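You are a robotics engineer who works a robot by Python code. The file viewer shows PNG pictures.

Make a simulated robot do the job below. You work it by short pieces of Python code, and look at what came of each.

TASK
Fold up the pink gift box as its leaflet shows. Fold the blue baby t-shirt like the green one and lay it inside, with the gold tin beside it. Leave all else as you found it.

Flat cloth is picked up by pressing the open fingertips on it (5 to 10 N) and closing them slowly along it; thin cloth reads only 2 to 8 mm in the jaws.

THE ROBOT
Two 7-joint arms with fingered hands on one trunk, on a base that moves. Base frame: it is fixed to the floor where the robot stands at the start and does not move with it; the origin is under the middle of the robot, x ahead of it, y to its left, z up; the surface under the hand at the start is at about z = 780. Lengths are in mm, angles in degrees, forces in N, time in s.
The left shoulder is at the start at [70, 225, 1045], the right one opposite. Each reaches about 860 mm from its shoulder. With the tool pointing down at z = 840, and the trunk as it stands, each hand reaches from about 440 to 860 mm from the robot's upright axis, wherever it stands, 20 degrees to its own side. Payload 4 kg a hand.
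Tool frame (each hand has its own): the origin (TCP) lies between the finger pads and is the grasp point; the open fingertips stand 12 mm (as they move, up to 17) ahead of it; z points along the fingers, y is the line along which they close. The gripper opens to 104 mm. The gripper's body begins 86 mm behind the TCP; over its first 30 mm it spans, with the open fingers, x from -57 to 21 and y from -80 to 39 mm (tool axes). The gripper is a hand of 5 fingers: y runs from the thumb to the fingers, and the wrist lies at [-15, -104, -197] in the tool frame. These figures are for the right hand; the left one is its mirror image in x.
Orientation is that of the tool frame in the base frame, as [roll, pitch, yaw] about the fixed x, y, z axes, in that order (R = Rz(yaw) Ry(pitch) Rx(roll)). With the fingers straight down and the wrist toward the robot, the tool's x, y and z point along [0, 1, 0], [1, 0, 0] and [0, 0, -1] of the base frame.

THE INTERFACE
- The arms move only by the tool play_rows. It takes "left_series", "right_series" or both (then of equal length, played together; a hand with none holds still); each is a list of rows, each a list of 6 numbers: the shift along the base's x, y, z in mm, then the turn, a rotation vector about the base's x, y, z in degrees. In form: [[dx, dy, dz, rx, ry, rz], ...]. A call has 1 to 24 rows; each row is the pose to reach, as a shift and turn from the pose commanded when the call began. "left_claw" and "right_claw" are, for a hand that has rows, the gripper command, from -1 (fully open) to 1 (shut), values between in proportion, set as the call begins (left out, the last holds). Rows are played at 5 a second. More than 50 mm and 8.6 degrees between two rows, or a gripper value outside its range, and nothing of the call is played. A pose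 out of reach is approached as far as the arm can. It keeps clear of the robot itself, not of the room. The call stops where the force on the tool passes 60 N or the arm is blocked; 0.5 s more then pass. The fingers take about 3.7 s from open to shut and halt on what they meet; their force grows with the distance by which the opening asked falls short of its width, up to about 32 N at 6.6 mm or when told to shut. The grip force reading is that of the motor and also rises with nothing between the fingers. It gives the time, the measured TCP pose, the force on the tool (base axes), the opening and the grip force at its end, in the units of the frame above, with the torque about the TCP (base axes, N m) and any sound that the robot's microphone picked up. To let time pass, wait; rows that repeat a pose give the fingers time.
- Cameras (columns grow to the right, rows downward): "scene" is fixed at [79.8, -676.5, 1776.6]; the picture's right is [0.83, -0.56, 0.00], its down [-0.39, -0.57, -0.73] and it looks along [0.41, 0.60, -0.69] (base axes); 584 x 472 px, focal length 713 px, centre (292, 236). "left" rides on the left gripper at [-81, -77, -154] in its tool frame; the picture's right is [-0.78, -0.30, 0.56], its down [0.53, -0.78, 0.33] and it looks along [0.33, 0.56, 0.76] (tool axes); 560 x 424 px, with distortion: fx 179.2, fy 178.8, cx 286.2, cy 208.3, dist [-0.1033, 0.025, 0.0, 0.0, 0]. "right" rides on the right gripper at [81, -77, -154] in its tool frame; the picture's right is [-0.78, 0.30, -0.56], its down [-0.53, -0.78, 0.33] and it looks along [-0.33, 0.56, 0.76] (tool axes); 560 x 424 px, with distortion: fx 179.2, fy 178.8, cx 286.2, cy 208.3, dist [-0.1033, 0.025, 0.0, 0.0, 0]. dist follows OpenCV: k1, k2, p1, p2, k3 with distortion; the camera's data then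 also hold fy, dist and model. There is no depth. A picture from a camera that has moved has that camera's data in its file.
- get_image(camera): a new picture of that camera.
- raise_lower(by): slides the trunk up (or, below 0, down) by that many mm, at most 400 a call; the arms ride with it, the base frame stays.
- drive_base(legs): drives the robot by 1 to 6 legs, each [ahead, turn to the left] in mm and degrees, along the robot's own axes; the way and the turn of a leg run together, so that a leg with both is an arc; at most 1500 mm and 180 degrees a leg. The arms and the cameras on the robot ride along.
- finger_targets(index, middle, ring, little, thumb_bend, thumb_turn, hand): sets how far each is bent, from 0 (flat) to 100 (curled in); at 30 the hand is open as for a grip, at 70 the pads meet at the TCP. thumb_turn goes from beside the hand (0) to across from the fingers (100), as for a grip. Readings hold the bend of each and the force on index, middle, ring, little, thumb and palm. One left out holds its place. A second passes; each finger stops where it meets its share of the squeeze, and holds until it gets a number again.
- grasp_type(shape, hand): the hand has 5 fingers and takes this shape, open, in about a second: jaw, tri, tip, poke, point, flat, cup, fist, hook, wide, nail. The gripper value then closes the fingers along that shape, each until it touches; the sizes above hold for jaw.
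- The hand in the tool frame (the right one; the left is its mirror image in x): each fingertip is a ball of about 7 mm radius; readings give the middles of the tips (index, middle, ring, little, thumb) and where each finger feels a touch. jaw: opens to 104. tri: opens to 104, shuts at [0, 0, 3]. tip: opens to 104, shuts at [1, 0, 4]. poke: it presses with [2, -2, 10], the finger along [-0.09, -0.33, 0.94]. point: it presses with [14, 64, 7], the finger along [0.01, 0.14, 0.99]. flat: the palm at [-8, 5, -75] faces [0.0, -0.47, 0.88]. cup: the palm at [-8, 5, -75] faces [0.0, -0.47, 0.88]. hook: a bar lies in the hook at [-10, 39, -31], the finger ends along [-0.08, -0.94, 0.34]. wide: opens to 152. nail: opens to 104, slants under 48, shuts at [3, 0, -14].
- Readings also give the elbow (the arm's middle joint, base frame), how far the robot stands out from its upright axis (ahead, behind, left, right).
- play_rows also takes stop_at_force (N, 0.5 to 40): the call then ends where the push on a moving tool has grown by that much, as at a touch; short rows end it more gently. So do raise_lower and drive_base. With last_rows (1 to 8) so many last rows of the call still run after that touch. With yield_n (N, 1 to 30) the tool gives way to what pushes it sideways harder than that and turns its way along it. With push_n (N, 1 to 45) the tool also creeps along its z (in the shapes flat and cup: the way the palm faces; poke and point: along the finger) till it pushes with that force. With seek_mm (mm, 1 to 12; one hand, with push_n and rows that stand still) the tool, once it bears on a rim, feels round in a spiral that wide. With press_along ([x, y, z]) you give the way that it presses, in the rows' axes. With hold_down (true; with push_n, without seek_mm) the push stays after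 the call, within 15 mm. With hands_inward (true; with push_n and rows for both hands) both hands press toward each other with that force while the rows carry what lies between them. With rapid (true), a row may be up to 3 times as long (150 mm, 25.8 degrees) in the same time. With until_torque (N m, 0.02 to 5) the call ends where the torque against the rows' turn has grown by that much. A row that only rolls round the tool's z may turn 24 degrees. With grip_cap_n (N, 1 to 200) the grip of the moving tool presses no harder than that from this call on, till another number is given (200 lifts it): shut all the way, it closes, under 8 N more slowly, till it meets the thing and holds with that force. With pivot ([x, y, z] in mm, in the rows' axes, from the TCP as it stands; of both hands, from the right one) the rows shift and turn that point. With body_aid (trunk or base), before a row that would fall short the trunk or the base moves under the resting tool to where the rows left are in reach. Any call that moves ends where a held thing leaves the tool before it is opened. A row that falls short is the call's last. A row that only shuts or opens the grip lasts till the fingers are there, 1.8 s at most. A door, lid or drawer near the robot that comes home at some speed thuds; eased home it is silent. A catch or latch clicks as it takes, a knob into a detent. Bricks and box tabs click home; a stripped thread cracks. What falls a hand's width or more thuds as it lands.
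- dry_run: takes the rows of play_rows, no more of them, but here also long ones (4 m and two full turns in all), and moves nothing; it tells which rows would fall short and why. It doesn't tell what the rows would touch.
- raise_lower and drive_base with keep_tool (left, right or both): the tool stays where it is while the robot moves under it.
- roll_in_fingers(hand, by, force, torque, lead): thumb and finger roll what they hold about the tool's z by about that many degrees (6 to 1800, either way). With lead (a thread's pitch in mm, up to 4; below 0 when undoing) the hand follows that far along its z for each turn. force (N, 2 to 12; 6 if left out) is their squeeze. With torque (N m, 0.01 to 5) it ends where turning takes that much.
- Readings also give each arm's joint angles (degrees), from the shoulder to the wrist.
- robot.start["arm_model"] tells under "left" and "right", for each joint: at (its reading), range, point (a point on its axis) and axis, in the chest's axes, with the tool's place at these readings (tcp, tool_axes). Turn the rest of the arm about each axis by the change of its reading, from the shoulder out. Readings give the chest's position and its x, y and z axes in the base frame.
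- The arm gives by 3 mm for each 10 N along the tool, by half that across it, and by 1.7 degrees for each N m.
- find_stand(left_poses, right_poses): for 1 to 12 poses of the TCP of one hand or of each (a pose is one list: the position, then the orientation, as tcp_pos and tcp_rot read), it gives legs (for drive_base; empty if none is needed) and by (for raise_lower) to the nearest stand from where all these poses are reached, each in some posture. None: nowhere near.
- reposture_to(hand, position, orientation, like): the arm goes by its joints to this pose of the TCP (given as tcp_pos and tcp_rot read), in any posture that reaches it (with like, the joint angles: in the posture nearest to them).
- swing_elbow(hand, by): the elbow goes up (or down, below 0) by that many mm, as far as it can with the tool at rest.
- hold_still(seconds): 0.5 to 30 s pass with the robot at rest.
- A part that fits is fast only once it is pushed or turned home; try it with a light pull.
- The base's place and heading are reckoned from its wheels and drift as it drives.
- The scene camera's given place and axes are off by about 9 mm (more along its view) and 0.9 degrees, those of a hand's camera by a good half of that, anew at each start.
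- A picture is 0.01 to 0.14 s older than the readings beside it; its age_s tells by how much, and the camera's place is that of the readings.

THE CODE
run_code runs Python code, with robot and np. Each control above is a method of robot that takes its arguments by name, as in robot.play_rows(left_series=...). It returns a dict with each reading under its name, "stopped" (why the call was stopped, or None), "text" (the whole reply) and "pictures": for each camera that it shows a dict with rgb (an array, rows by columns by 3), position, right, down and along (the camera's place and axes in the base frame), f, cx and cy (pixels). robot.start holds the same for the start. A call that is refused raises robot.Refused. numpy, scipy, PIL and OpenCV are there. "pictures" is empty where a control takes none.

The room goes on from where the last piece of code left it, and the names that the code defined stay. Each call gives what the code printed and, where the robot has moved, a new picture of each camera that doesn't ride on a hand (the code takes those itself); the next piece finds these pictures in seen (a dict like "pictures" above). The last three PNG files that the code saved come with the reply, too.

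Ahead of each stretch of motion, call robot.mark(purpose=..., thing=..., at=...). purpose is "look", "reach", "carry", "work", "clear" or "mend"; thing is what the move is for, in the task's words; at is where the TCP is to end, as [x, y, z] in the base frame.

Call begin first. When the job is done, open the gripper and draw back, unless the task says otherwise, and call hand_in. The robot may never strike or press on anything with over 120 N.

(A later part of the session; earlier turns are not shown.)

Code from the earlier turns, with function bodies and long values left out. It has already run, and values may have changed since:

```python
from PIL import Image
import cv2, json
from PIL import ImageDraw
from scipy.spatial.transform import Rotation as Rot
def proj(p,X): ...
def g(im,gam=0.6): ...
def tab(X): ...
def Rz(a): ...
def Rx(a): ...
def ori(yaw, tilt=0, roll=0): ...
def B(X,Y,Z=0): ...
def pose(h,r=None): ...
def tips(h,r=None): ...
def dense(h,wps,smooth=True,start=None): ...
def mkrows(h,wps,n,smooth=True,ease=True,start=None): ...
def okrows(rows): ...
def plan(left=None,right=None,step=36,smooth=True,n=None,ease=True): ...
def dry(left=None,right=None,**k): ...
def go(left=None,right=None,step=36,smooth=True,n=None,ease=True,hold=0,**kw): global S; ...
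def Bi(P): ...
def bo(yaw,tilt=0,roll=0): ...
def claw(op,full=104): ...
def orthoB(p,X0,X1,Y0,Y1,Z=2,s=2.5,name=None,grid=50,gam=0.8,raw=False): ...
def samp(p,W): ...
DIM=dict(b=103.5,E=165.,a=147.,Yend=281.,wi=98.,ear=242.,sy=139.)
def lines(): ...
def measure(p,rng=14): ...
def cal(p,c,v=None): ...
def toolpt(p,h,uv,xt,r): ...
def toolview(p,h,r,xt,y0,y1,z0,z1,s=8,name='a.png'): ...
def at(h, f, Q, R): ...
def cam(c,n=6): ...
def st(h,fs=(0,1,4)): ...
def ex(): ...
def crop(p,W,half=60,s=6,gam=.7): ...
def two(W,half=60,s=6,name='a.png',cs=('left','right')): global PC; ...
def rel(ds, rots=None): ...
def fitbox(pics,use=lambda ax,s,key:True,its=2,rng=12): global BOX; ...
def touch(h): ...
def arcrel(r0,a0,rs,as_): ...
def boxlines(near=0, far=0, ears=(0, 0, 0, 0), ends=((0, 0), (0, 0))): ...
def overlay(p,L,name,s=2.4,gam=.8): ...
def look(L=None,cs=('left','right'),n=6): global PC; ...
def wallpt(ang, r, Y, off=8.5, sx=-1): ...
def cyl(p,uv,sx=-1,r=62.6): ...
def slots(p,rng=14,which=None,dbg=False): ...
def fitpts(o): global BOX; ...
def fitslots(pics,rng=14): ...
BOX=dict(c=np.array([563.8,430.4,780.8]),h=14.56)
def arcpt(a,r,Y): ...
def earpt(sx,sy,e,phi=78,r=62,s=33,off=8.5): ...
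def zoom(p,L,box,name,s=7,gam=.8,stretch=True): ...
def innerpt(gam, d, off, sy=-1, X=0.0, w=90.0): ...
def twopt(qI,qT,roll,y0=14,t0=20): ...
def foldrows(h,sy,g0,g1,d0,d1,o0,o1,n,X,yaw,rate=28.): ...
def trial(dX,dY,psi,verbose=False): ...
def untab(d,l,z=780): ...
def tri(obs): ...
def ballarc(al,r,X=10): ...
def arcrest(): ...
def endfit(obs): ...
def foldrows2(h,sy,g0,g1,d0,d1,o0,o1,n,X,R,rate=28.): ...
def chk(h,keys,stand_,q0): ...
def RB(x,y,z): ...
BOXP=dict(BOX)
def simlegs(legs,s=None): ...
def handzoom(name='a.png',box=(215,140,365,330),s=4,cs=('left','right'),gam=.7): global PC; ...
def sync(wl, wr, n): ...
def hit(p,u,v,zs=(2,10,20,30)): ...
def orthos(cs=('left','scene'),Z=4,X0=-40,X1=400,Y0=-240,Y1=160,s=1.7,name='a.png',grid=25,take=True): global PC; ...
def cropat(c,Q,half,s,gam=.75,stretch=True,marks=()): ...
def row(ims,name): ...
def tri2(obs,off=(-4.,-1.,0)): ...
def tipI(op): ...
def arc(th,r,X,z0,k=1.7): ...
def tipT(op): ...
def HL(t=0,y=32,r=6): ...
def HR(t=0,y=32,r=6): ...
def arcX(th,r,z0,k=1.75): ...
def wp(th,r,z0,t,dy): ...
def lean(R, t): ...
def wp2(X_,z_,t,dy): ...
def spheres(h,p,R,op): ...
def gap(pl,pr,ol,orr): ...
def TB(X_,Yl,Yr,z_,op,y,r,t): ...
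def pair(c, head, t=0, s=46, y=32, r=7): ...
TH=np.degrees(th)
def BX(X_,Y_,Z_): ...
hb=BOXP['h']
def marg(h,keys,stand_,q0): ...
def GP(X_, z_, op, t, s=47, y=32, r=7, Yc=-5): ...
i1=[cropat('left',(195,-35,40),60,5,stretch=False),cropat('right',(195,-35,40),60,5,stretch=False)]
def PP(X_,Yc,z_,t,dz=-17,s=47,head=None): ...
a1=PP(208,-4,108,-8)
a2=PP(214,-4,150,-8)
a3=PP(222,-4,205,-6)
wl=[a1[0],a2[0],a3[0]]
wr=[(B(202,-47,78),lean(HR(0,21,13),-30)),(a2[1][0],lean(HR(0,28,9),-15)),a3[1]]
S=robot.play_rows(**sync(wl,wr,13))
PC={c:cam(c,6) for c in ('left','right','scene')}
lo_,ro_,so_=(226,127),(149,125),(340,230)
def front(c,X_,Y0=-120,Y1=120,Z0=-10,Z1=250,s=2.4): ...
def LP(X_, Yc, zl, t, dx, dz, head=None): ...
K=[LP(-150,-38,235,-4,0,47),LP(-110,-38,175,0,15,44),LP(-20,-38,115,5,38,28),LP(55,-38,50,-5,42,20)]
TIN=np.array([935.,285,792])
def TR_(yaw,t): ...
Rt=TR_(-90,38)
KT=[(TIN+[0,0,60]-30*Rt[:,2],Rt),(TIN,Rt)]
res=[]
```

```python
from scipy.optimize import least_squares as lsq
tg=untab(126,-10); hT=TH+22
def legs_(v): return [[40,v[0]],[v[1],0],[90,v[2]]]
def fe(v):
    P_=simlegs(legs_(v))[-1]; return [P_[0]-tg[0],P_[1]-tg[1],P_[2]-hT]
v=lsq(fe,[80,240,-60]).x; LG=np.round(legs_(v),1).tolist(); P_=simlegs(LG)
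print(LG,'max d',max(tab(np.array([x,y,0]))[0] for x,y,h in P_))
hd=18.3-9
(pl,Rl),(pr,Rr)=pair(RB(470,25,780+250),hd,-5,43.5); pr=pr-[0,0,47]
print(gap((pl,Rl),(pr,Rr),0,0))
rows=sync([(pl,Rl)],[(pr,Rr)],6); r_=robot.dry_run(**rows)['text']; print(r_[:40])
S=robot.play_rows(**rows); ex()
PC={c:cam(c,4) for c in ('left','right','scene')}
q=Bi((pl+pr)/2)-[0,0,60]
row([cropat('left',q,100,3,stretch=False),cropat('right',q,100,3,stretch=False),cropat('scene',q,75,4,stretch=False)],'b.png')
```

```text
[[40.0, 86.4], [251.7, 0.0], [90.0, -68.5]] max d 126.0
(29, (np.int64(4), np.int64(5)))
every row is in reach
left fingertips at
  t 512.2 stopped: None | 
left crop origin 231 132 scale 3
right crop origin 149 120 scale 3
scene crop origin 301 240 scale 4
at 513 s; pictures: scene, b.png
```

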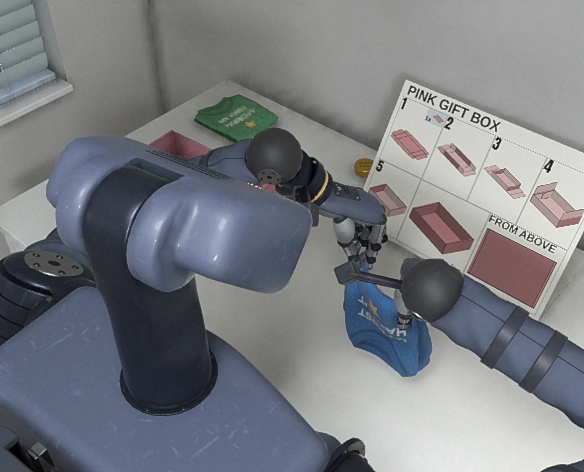

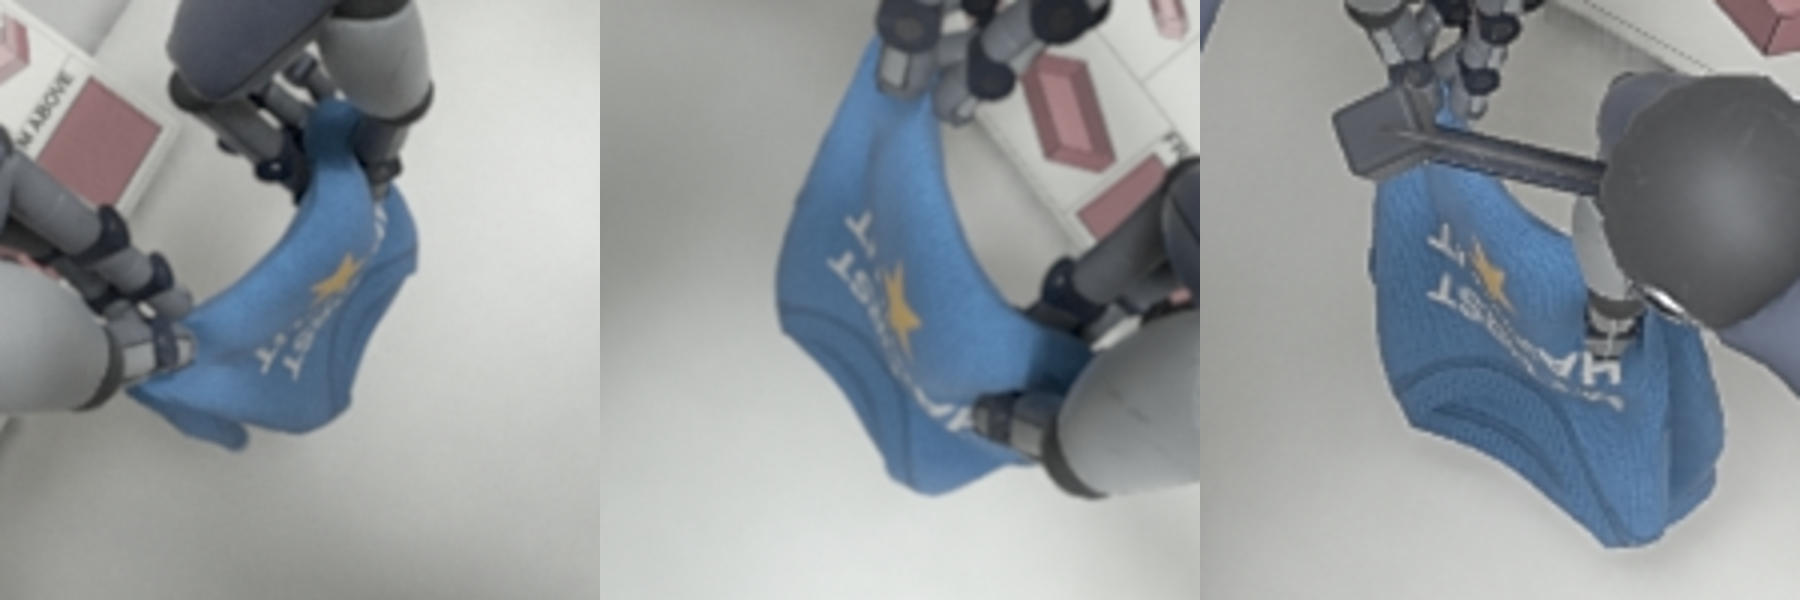

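```python
S=robot.drive_base(legs=LG); ex()
print(S['robot x, y, heading'],tab(np.array(S['robot x, y, heading'][:2]+[0])),S['robot x, y, heading'][2]-TH)
BOX.update(BOXP)
st('left');st('right')
L=boxlines(90,90,(90,)*4,((90,180),(90,180)))
look(L,cs=('left','right','scene'))
```

```text
t 521.6 stopped: None | 
[121.6, 14.2, 36.7] [121. -16.   0.] 22.500000000000004
left tcpB [-109.9  -32.5  249.5] tipsB [[-103.2, -40.5, 245.3], [-100.4, -24.2, 245.3], [-114.8, -31.1, 245.2]] F_B [-0.7 -0.8 -0.8] ff [0.0, 0.1, 0.1, 0.0, 0.0, 0.1] open 0.0
right tcpB [ -95.7 -119.5  201.5] tipsB [[-96.4, -111.8, 196.9], [-85.8, -126.2, 196.6], [-105.7, -128.9, 196.7]] F_B [ 0.8 -0.3  0.6] ff [0.0, 0.0, 0.1, 0.0, 0.0, 0.1] open 0.0
at 523 s; pictures: scene, a.png, b.png, c.png
```

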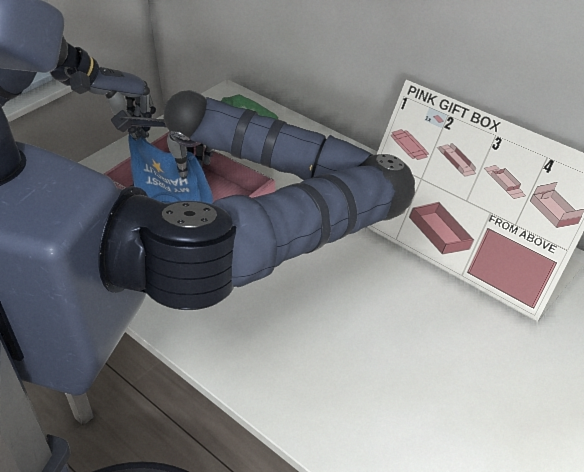

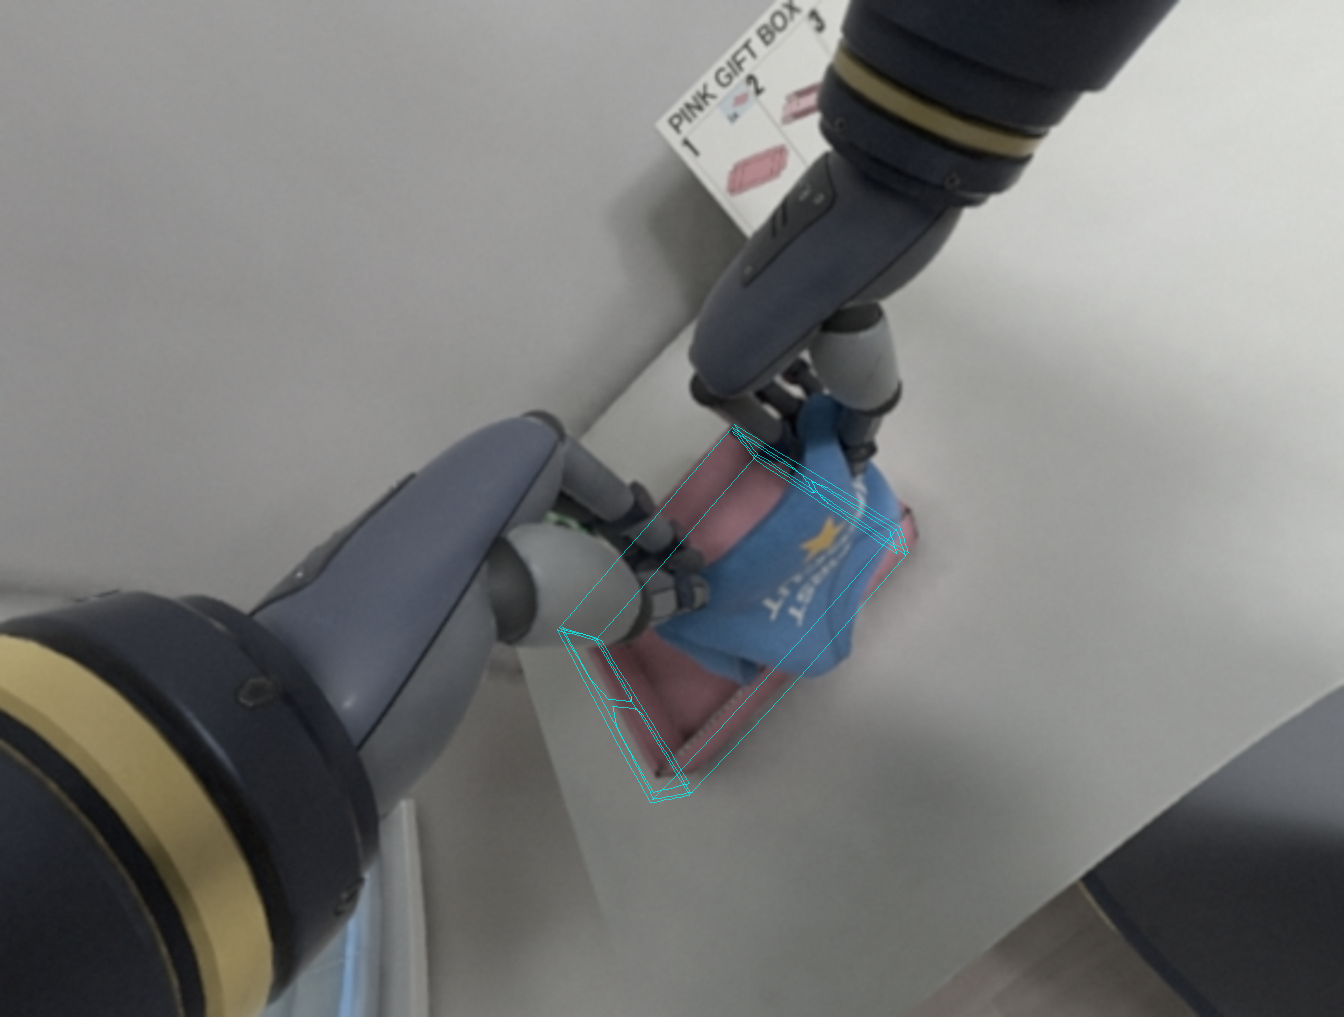

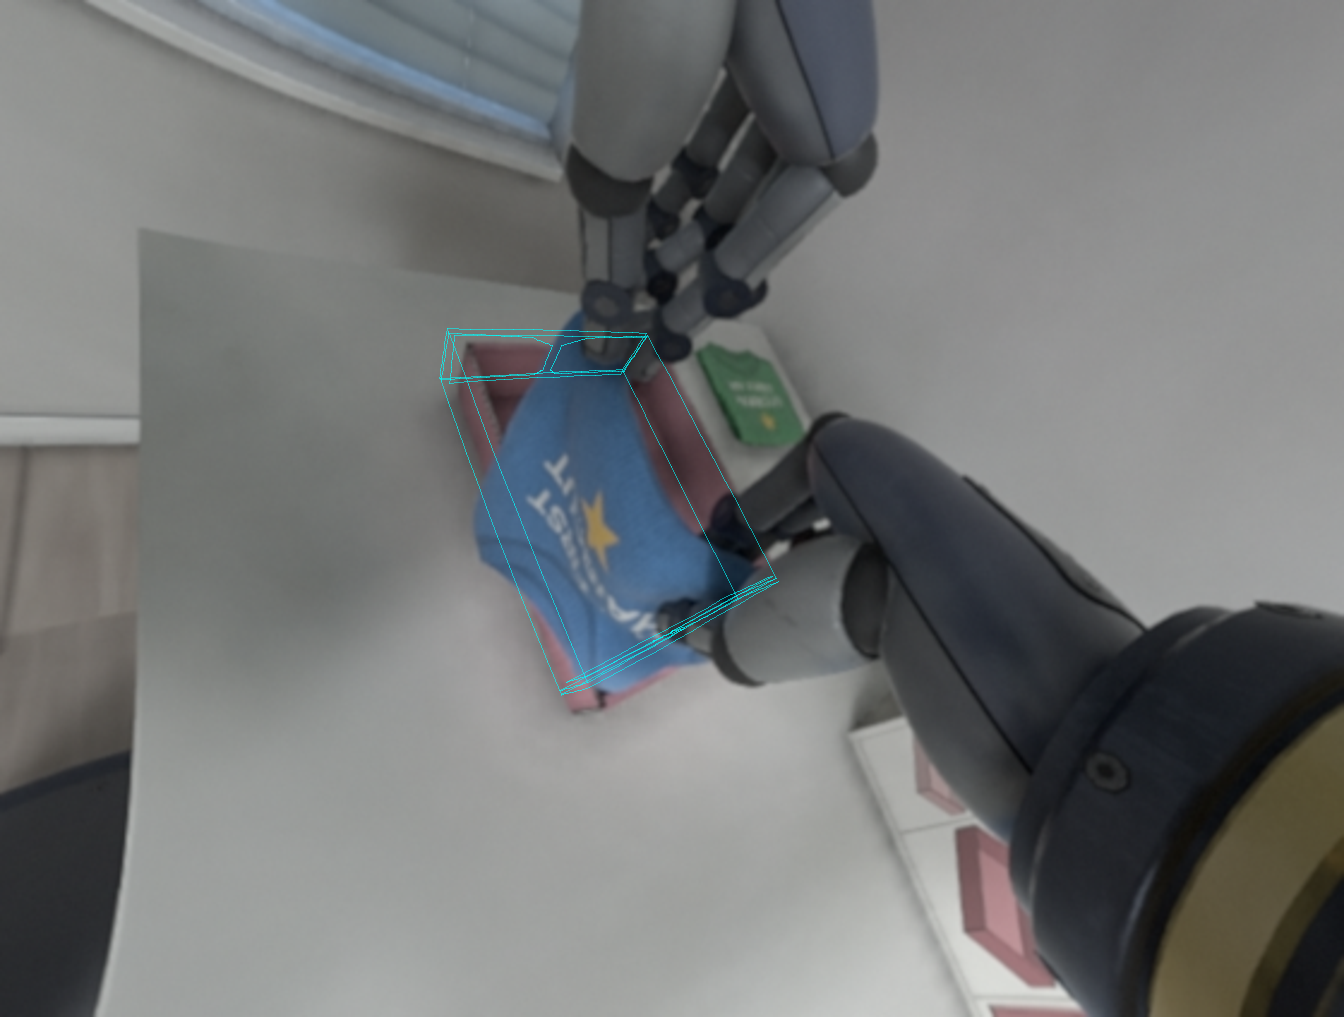

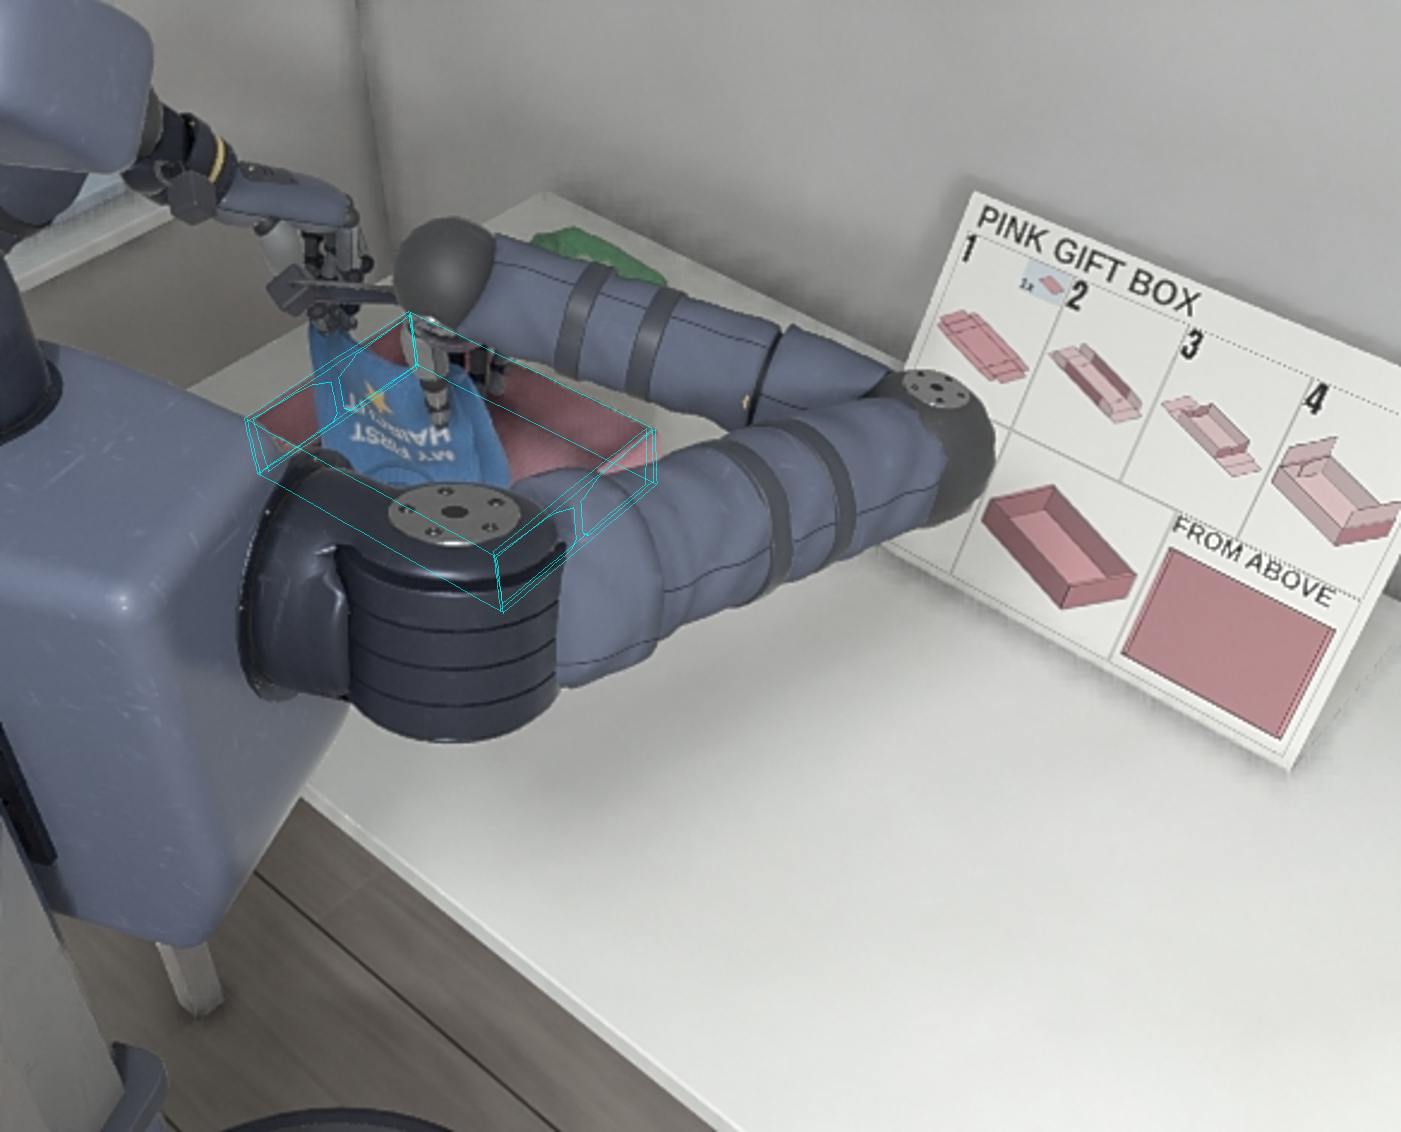

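```python
print(DIM)
ims=[orthoB(PC[c],-150,150,-210,170,Z=63,s=2.4,grid=25) for c in ('left','right')]
row(ims,'a.png')
ims=[orthoB(PC[c],-150,150,-210,170,Z=0,s=2.4,grid=25) for c in ('left','right')]
row(ims,'b.png')
```

```text
{'b': np.float64(101.64206532191788), 'E': np.float64(164.2315916526804), 'a': np.float64(148.44586932001744), 'Yend': np.float64(279.23617935388864), 'wi': np.float64(96.21911170057241), 'ear': np.float64(242.20566151185818), 'sy': 139.0}
at 523 s; pictures: a.png, b.png
```

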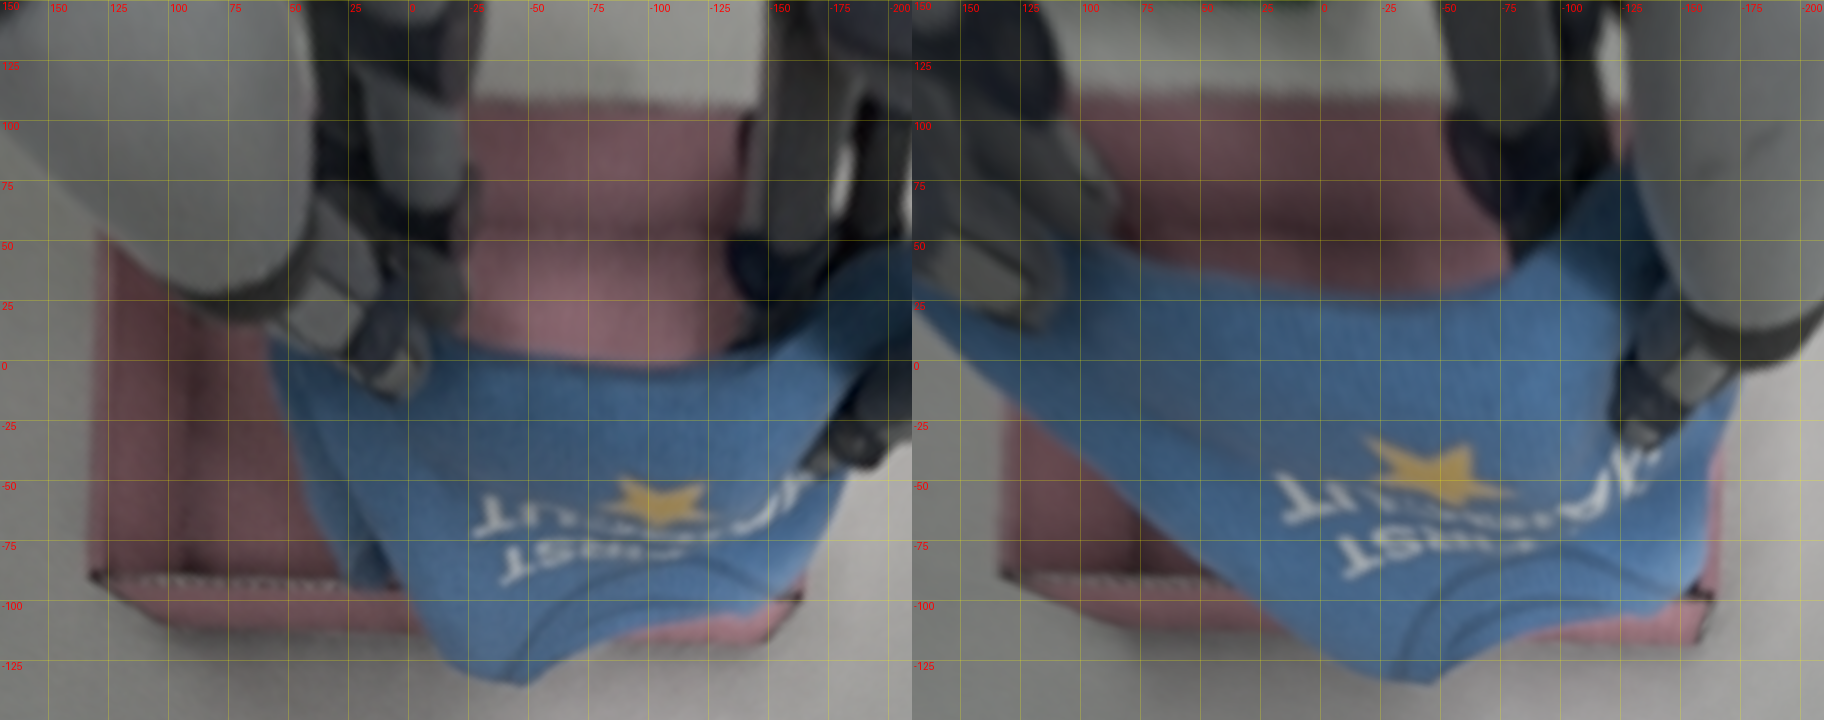

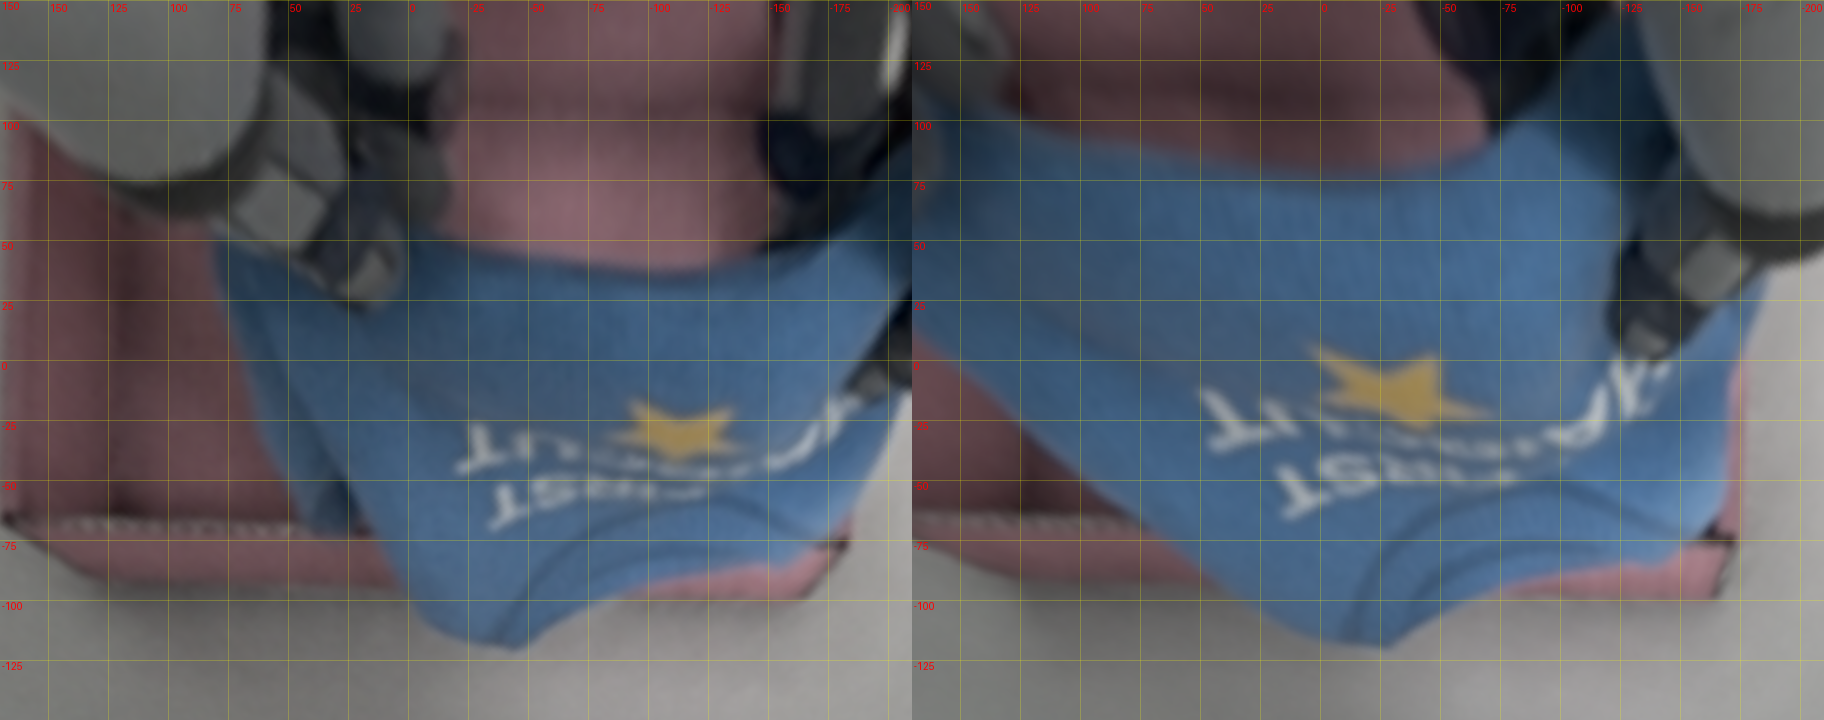

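```python
BOXN={'c':B(7,-19,0),'h':BOX['h']-1.7}; BOX.update(BOXN); hb=BOX['h']
def BX(X_,Y_,Z_): return BOXN['c']+Rz(BOXN['h'])@np.array([X_,Y_,Z_])
st('left');st('right')
PC={c:cam(c,10) for c in ('left','right','scene')}
row([cropat('left',(-95,-20,100),56,6,stretch=False),cropat('right',(-95,-50,110),75,4,stretch=False),cropat('scene',(-105,-55,160),50,6,stretch=False)],'a.png')
for c in PC: print(c,Bi(PC[c]['position']).round())
```

```text
left tcpB [-116.4  -17.   249.5] tipsB [[-109.5, -24.7, 245.3], [-107.2, -8.4, 245.3], [-121.4, -15.7, 245.2]] F_B [-0.7 -0.8 -0.8] ff [0.0, 0.1, 0.1, 0.0, 0.0, 0.1] open 0.0
right tcpB [ -99.7 -103.5  201.5] tipsB [[-100.6, -95.8, 196.9], [-89.6, -109.9, 196.6], [-109.3, -113.2, 196.7]] F_B [ 0.8 -0.2  0.6] ff [0.0, 0.0, 0.1, 0.0, 0.0, 0.1] open 0.0
left crop origin 267 200 scale 6
right crop origin 166 151 scale 4
scene crop origin 122 126 scale 6
left [-222.  -51.  398.]
right [-208. -111.  348.]
scene [-777. -890.  992.]
at 523 s; pictures: a.png
```

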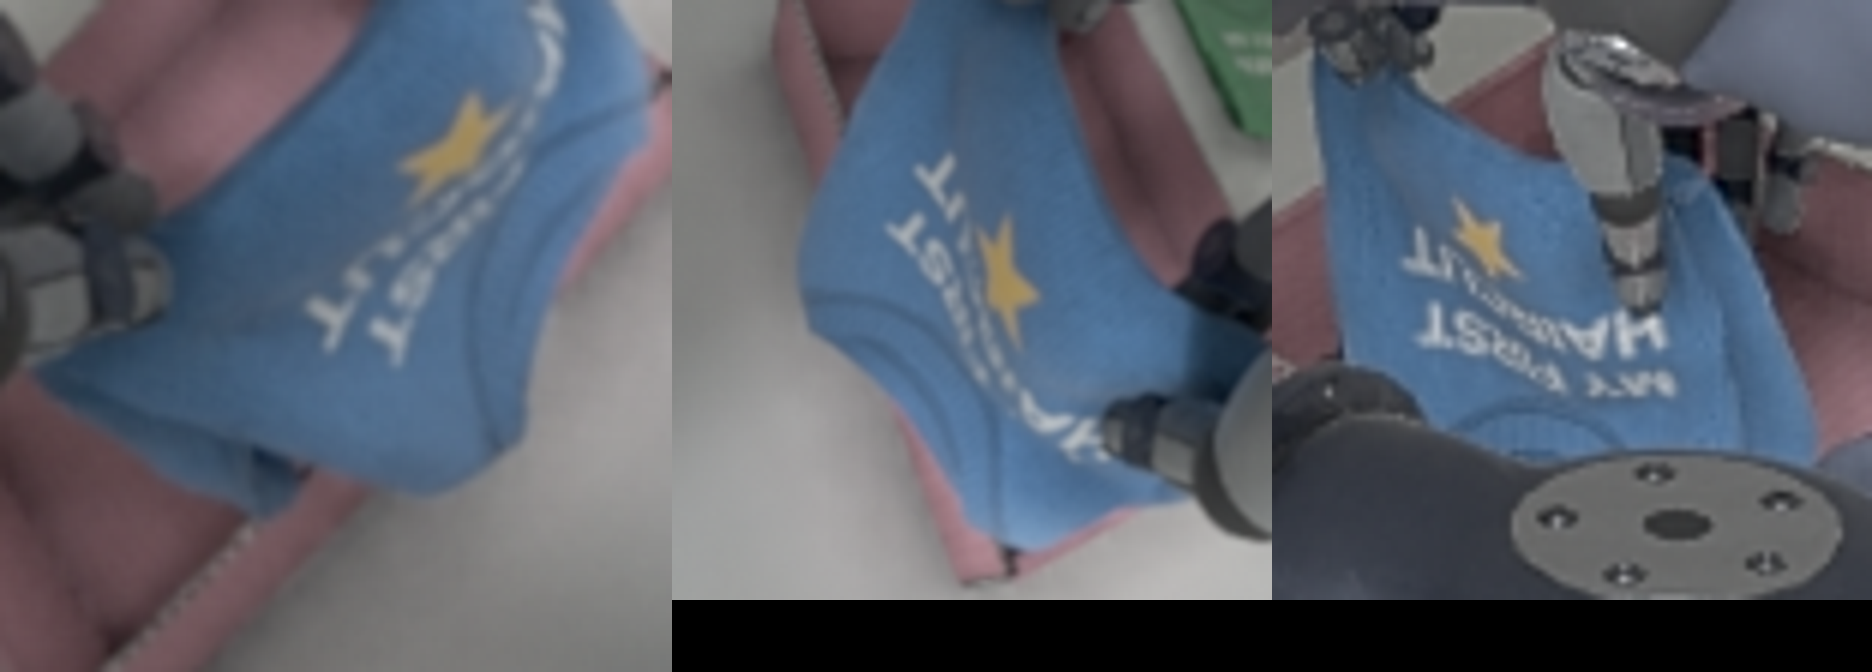

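```python
def LQ(Xl,zl,tl,Xr,zr,tr,Yl=10,Yr=-83):
    Rl=pair(BX(0,0,0),hb,tl)[0][1]; Rr=pair(BX(0,0,0),hb,tr)[1][1]
    return (BX(Xl,Yl,zl),Rl),(BX(Xr,Yr,zr),Rr)
W_=[LQ(-172,245,-5,-168,198,-5,2,-89),LQ(-180,208,-4,-180,162,-4,9,-83),LQ(-150,186,0,-150,140,0),LQ(-105,174,4,-108,128,6),LQ(-58,152,6,-70,109,14)]
W2_=[LQ(-15,122,5,-42,86,20),LQ(20,92,0,-14,62,24),LQ(45,68,-5,8,44,24)]
print([gap(a,b,0,0)[0] for a,b in W_+W2_])
r_=robot.dry_run(**sync([a for a,b in W_+W2_],[b for a,b in W_+W2_],24))['text']; print(r_[:400].split('left fingertips')[0])
def wallclr(h,p,R,op):
    c,r=spheres(h,p,R,op); c=Bi(c); dz=np.clip(c[:,2]-63,0,None)
    return [round(float((np.hypot(d,dz)-r).min())) for d in (np.abs(101-c[:,0]),np.abs(c[:,0]+101),np.abs(c[:,1]+144),np.abs(c[:,1]-144))]
for a,b in W_[-2:]+W2_: print(wallclr('left',*a,0),wallclr('right',*b,0),wallclr('left',*a,20),wallclr('right',*b,20))
```

```text
[32, 33, 34, 32, 29, 26, 34, 33]
every row is in reach

[202, 99, 173, 147] [175, 53, 64, 218] [195, 100, 168, 150] [171, 54, 67, 212]
[150, 86, 161, 130] [124, 43, 47, 210] [143, 84, 156, 134] [119, 41, 48, 205]
[98, 89, 147, 112] [81, 48, 27, 203] [91, 83, 142, 116] [76, 43, 30, 199]
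[54, 108, 137, 100] [41, 72, 20, 197] [48, 100, 132, 105] [36, 64, 26, 194]
[22, 107, 131, 95] [15, 94, 20, 196] [16, 103, 126, 100] [10, 86, 24, 192]
at 523 s; pictures: scene
```

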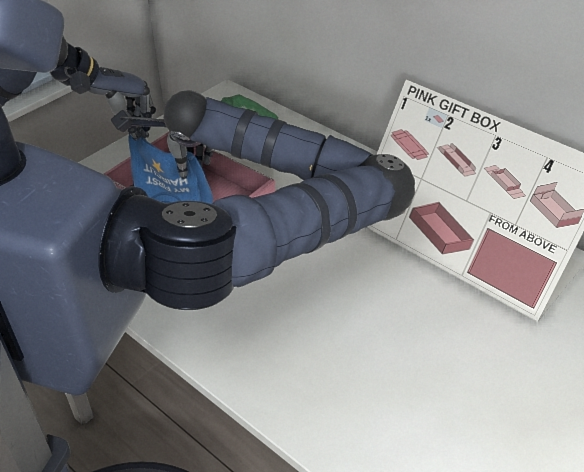

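```python
robot.mark(purpose='carry',thing='blue baby t-shirt',at=BX(45,10,68).round().tolist())
S=robot.play_rows(**sync([a for a,b in W_[:3]],[b for a,b in W_[:3]],10)); ex()
PC={c:cam(c,5) for c in ('left','right','scene')}
row([cropat('left',(-135,-30,90),75,4,stretch=False),cropat('right',(-135,-40,90),100,3,stretch=False),cropat('scene',(-135,-40,100),60,5,stretch=False)],'a.png')
```

```text
t 525.2 stopped: None | 
left crop origin 245 154 scale 4
right crop origin 158 119 scale 3
scene crop origin 99 146 scale 5
at 527 s; pictures: scene, a.png
```

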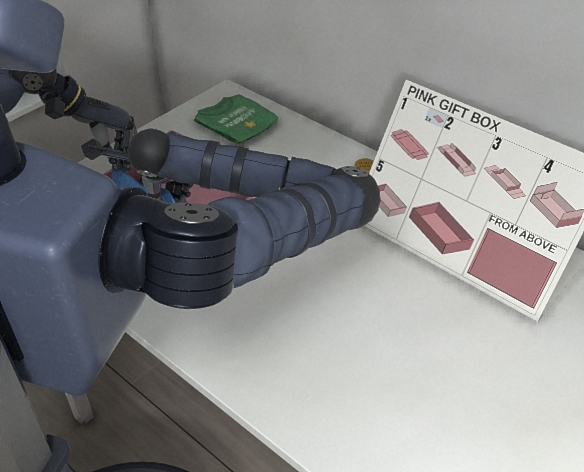

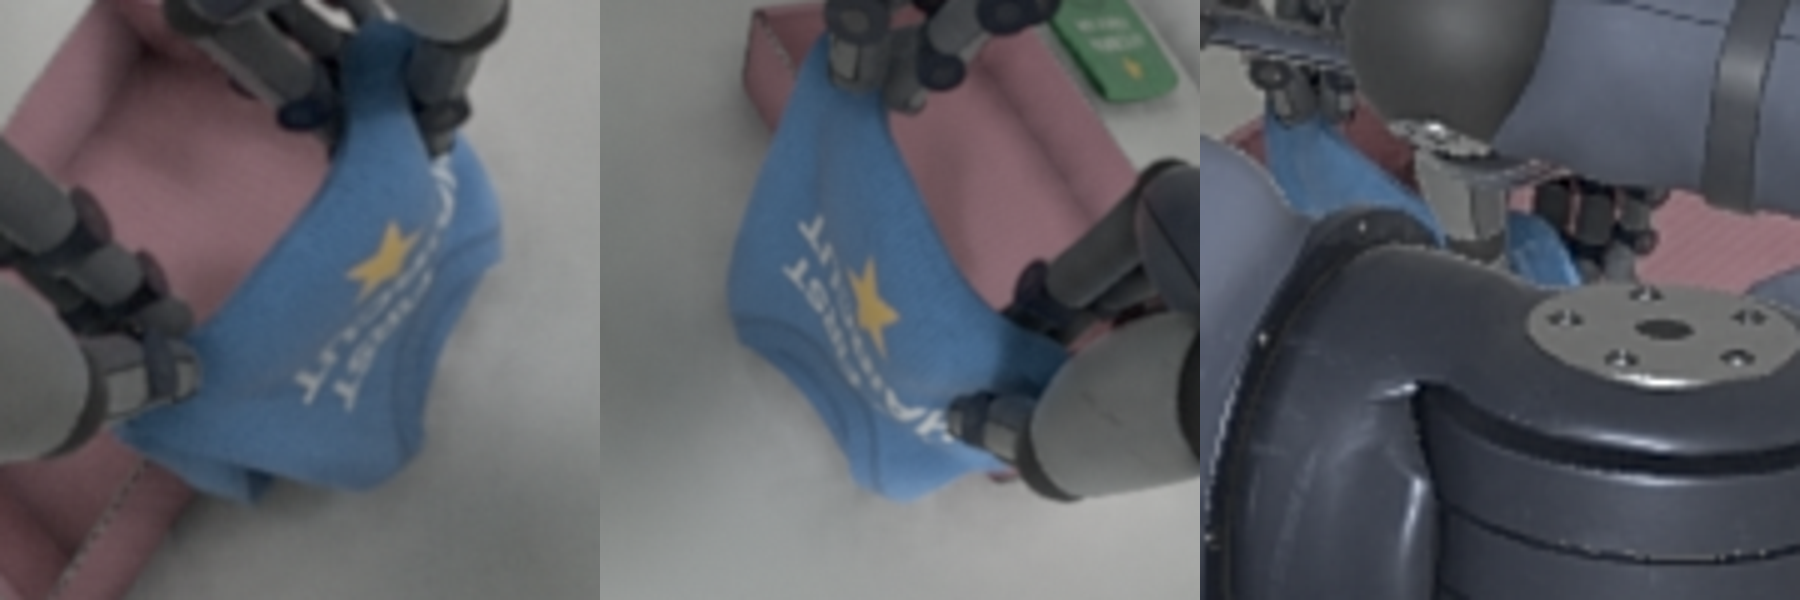

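```python
Wx=W_[3:]+W2_[:1]
S=robot.play_rows(**sync([a for a,b in Wx],[b for a,b in Wx],12)); ex()
PC={c:cam(c,5) for c in ('left','right','scene')}
row([cropat('left',(-70,-35,70),100,3,stretch=False),cropat('right',(-70,-35,70),100,3,stretch=False),cropat('scene',(-40,-40,60),60,5,stretch=False)],'a.png')
orthos(cs=('left','right'),X0=-170,X1=130,Y0=-170,Y1=170,s=2.4,name='b.png',take=False,Z=63)
```

```text
t 529.8 stopped: None | 
left crop origin 257 141 scale 3
right crop origin 138 120 scale 3
scene crop origin 136 137 scale 5
at 530 s; pictures: scene, a.png, b.png
```

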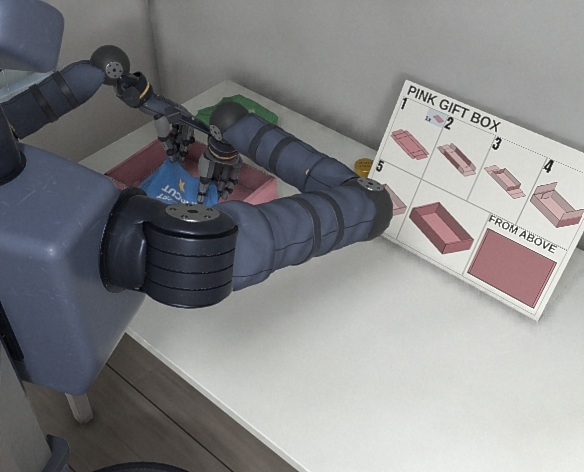

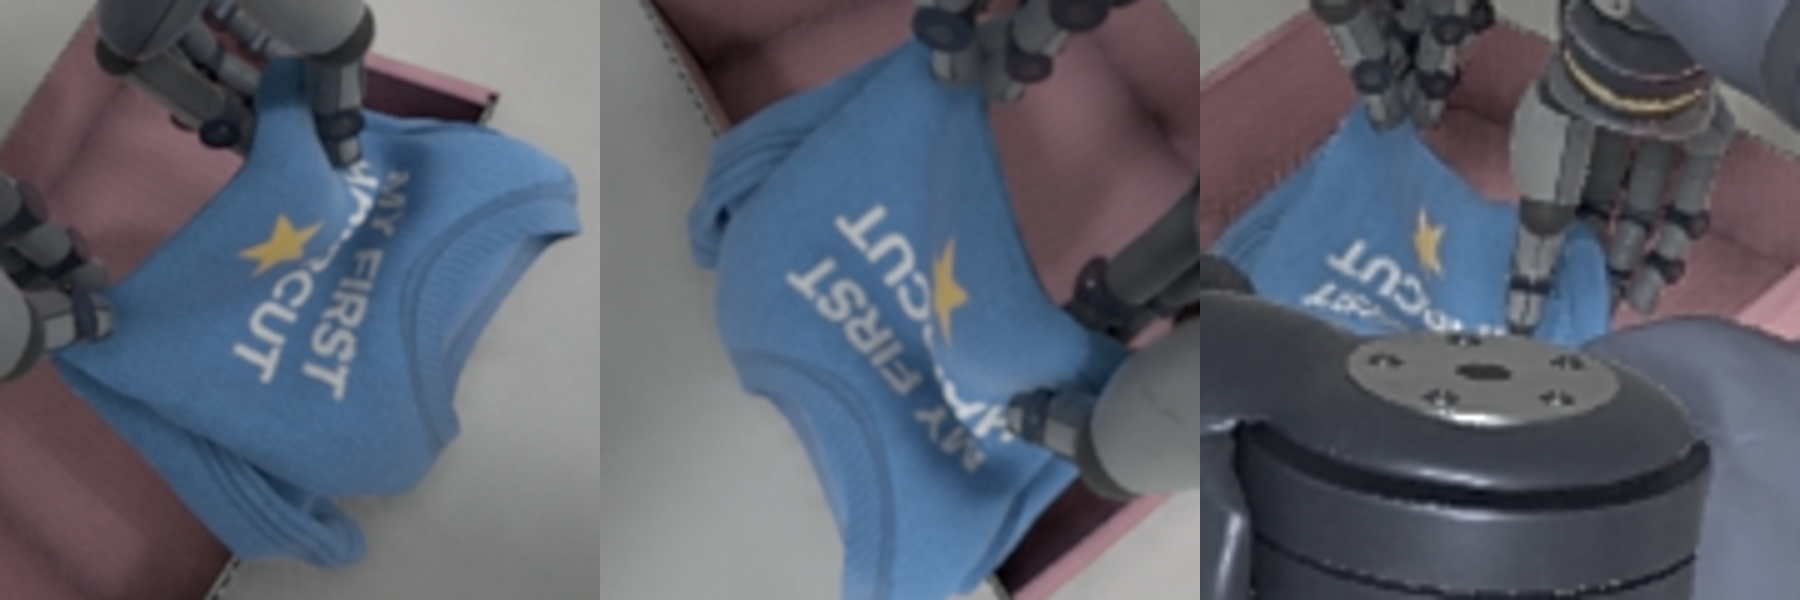

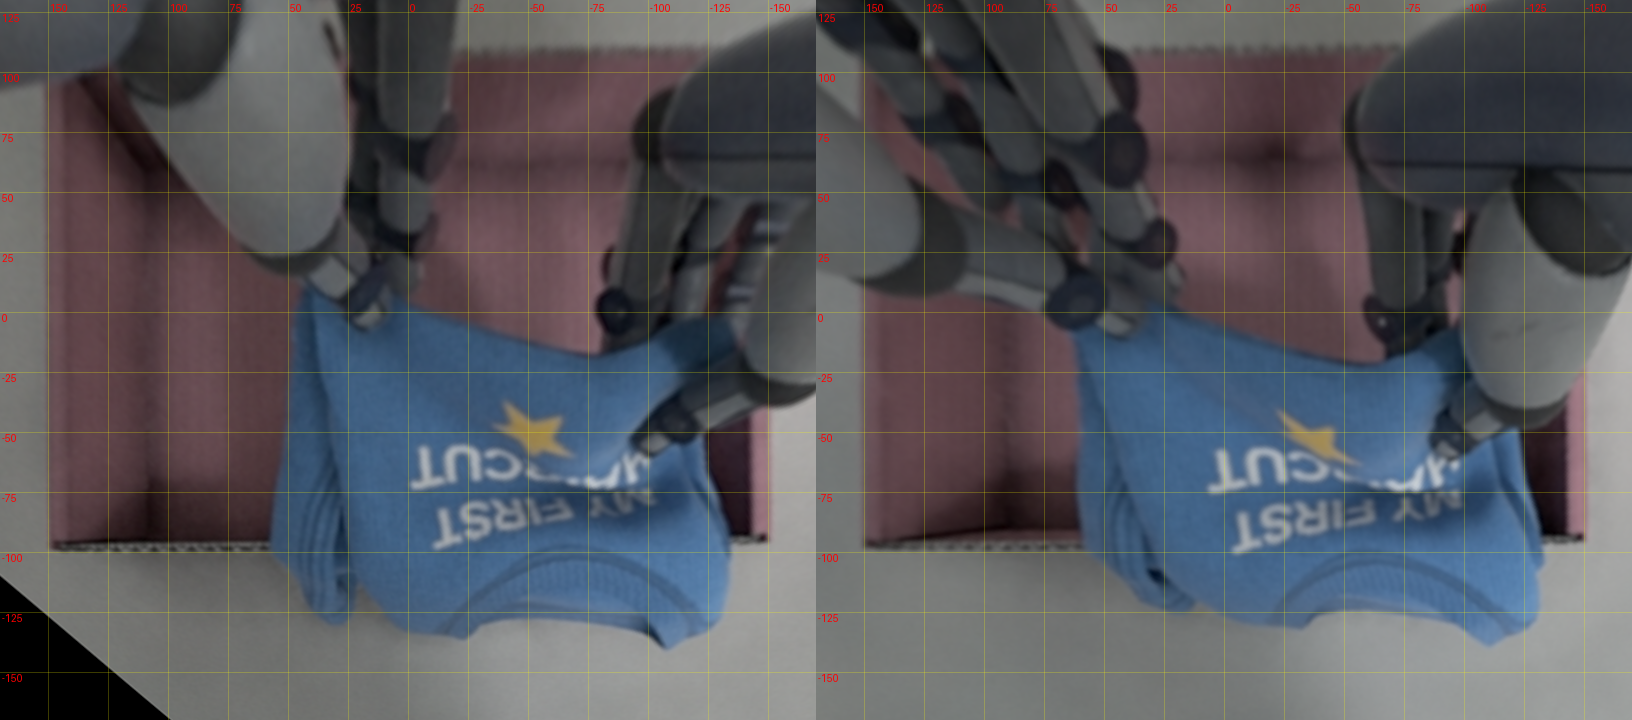

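```python
PC={c:cam(c,12) for c in ('left','right','scene')}
row([cropat('left',(-90,-115,65),36,8),cropat('right',(-90,-115,65),42,7),cropat('scene',(-50,-100,75),30,9)],'a.png')
row([cropat('left',(-90,35,70),42,7),cropat('right',(-90,35,70),36,8),cropat('scene',(-70,35,80),30,9)],'b.png')
for c in PC: print(c,Bi(PC[c]['position']).round())
```

```text
left crop origin 370 157 scale 8
right crop origin 220 253 scale 7
scene crop origin 183 176 scale 9
left crop origin 298 263 scale 7
right crop origin 154 140 scale 8
scene crop origin 128 152 scale 9
left [-98.  -4. 288.]
right [-77. -70. 265.]
scene [-777. -890.  992.]
at 530 s; pictures: a.png, b.png
```

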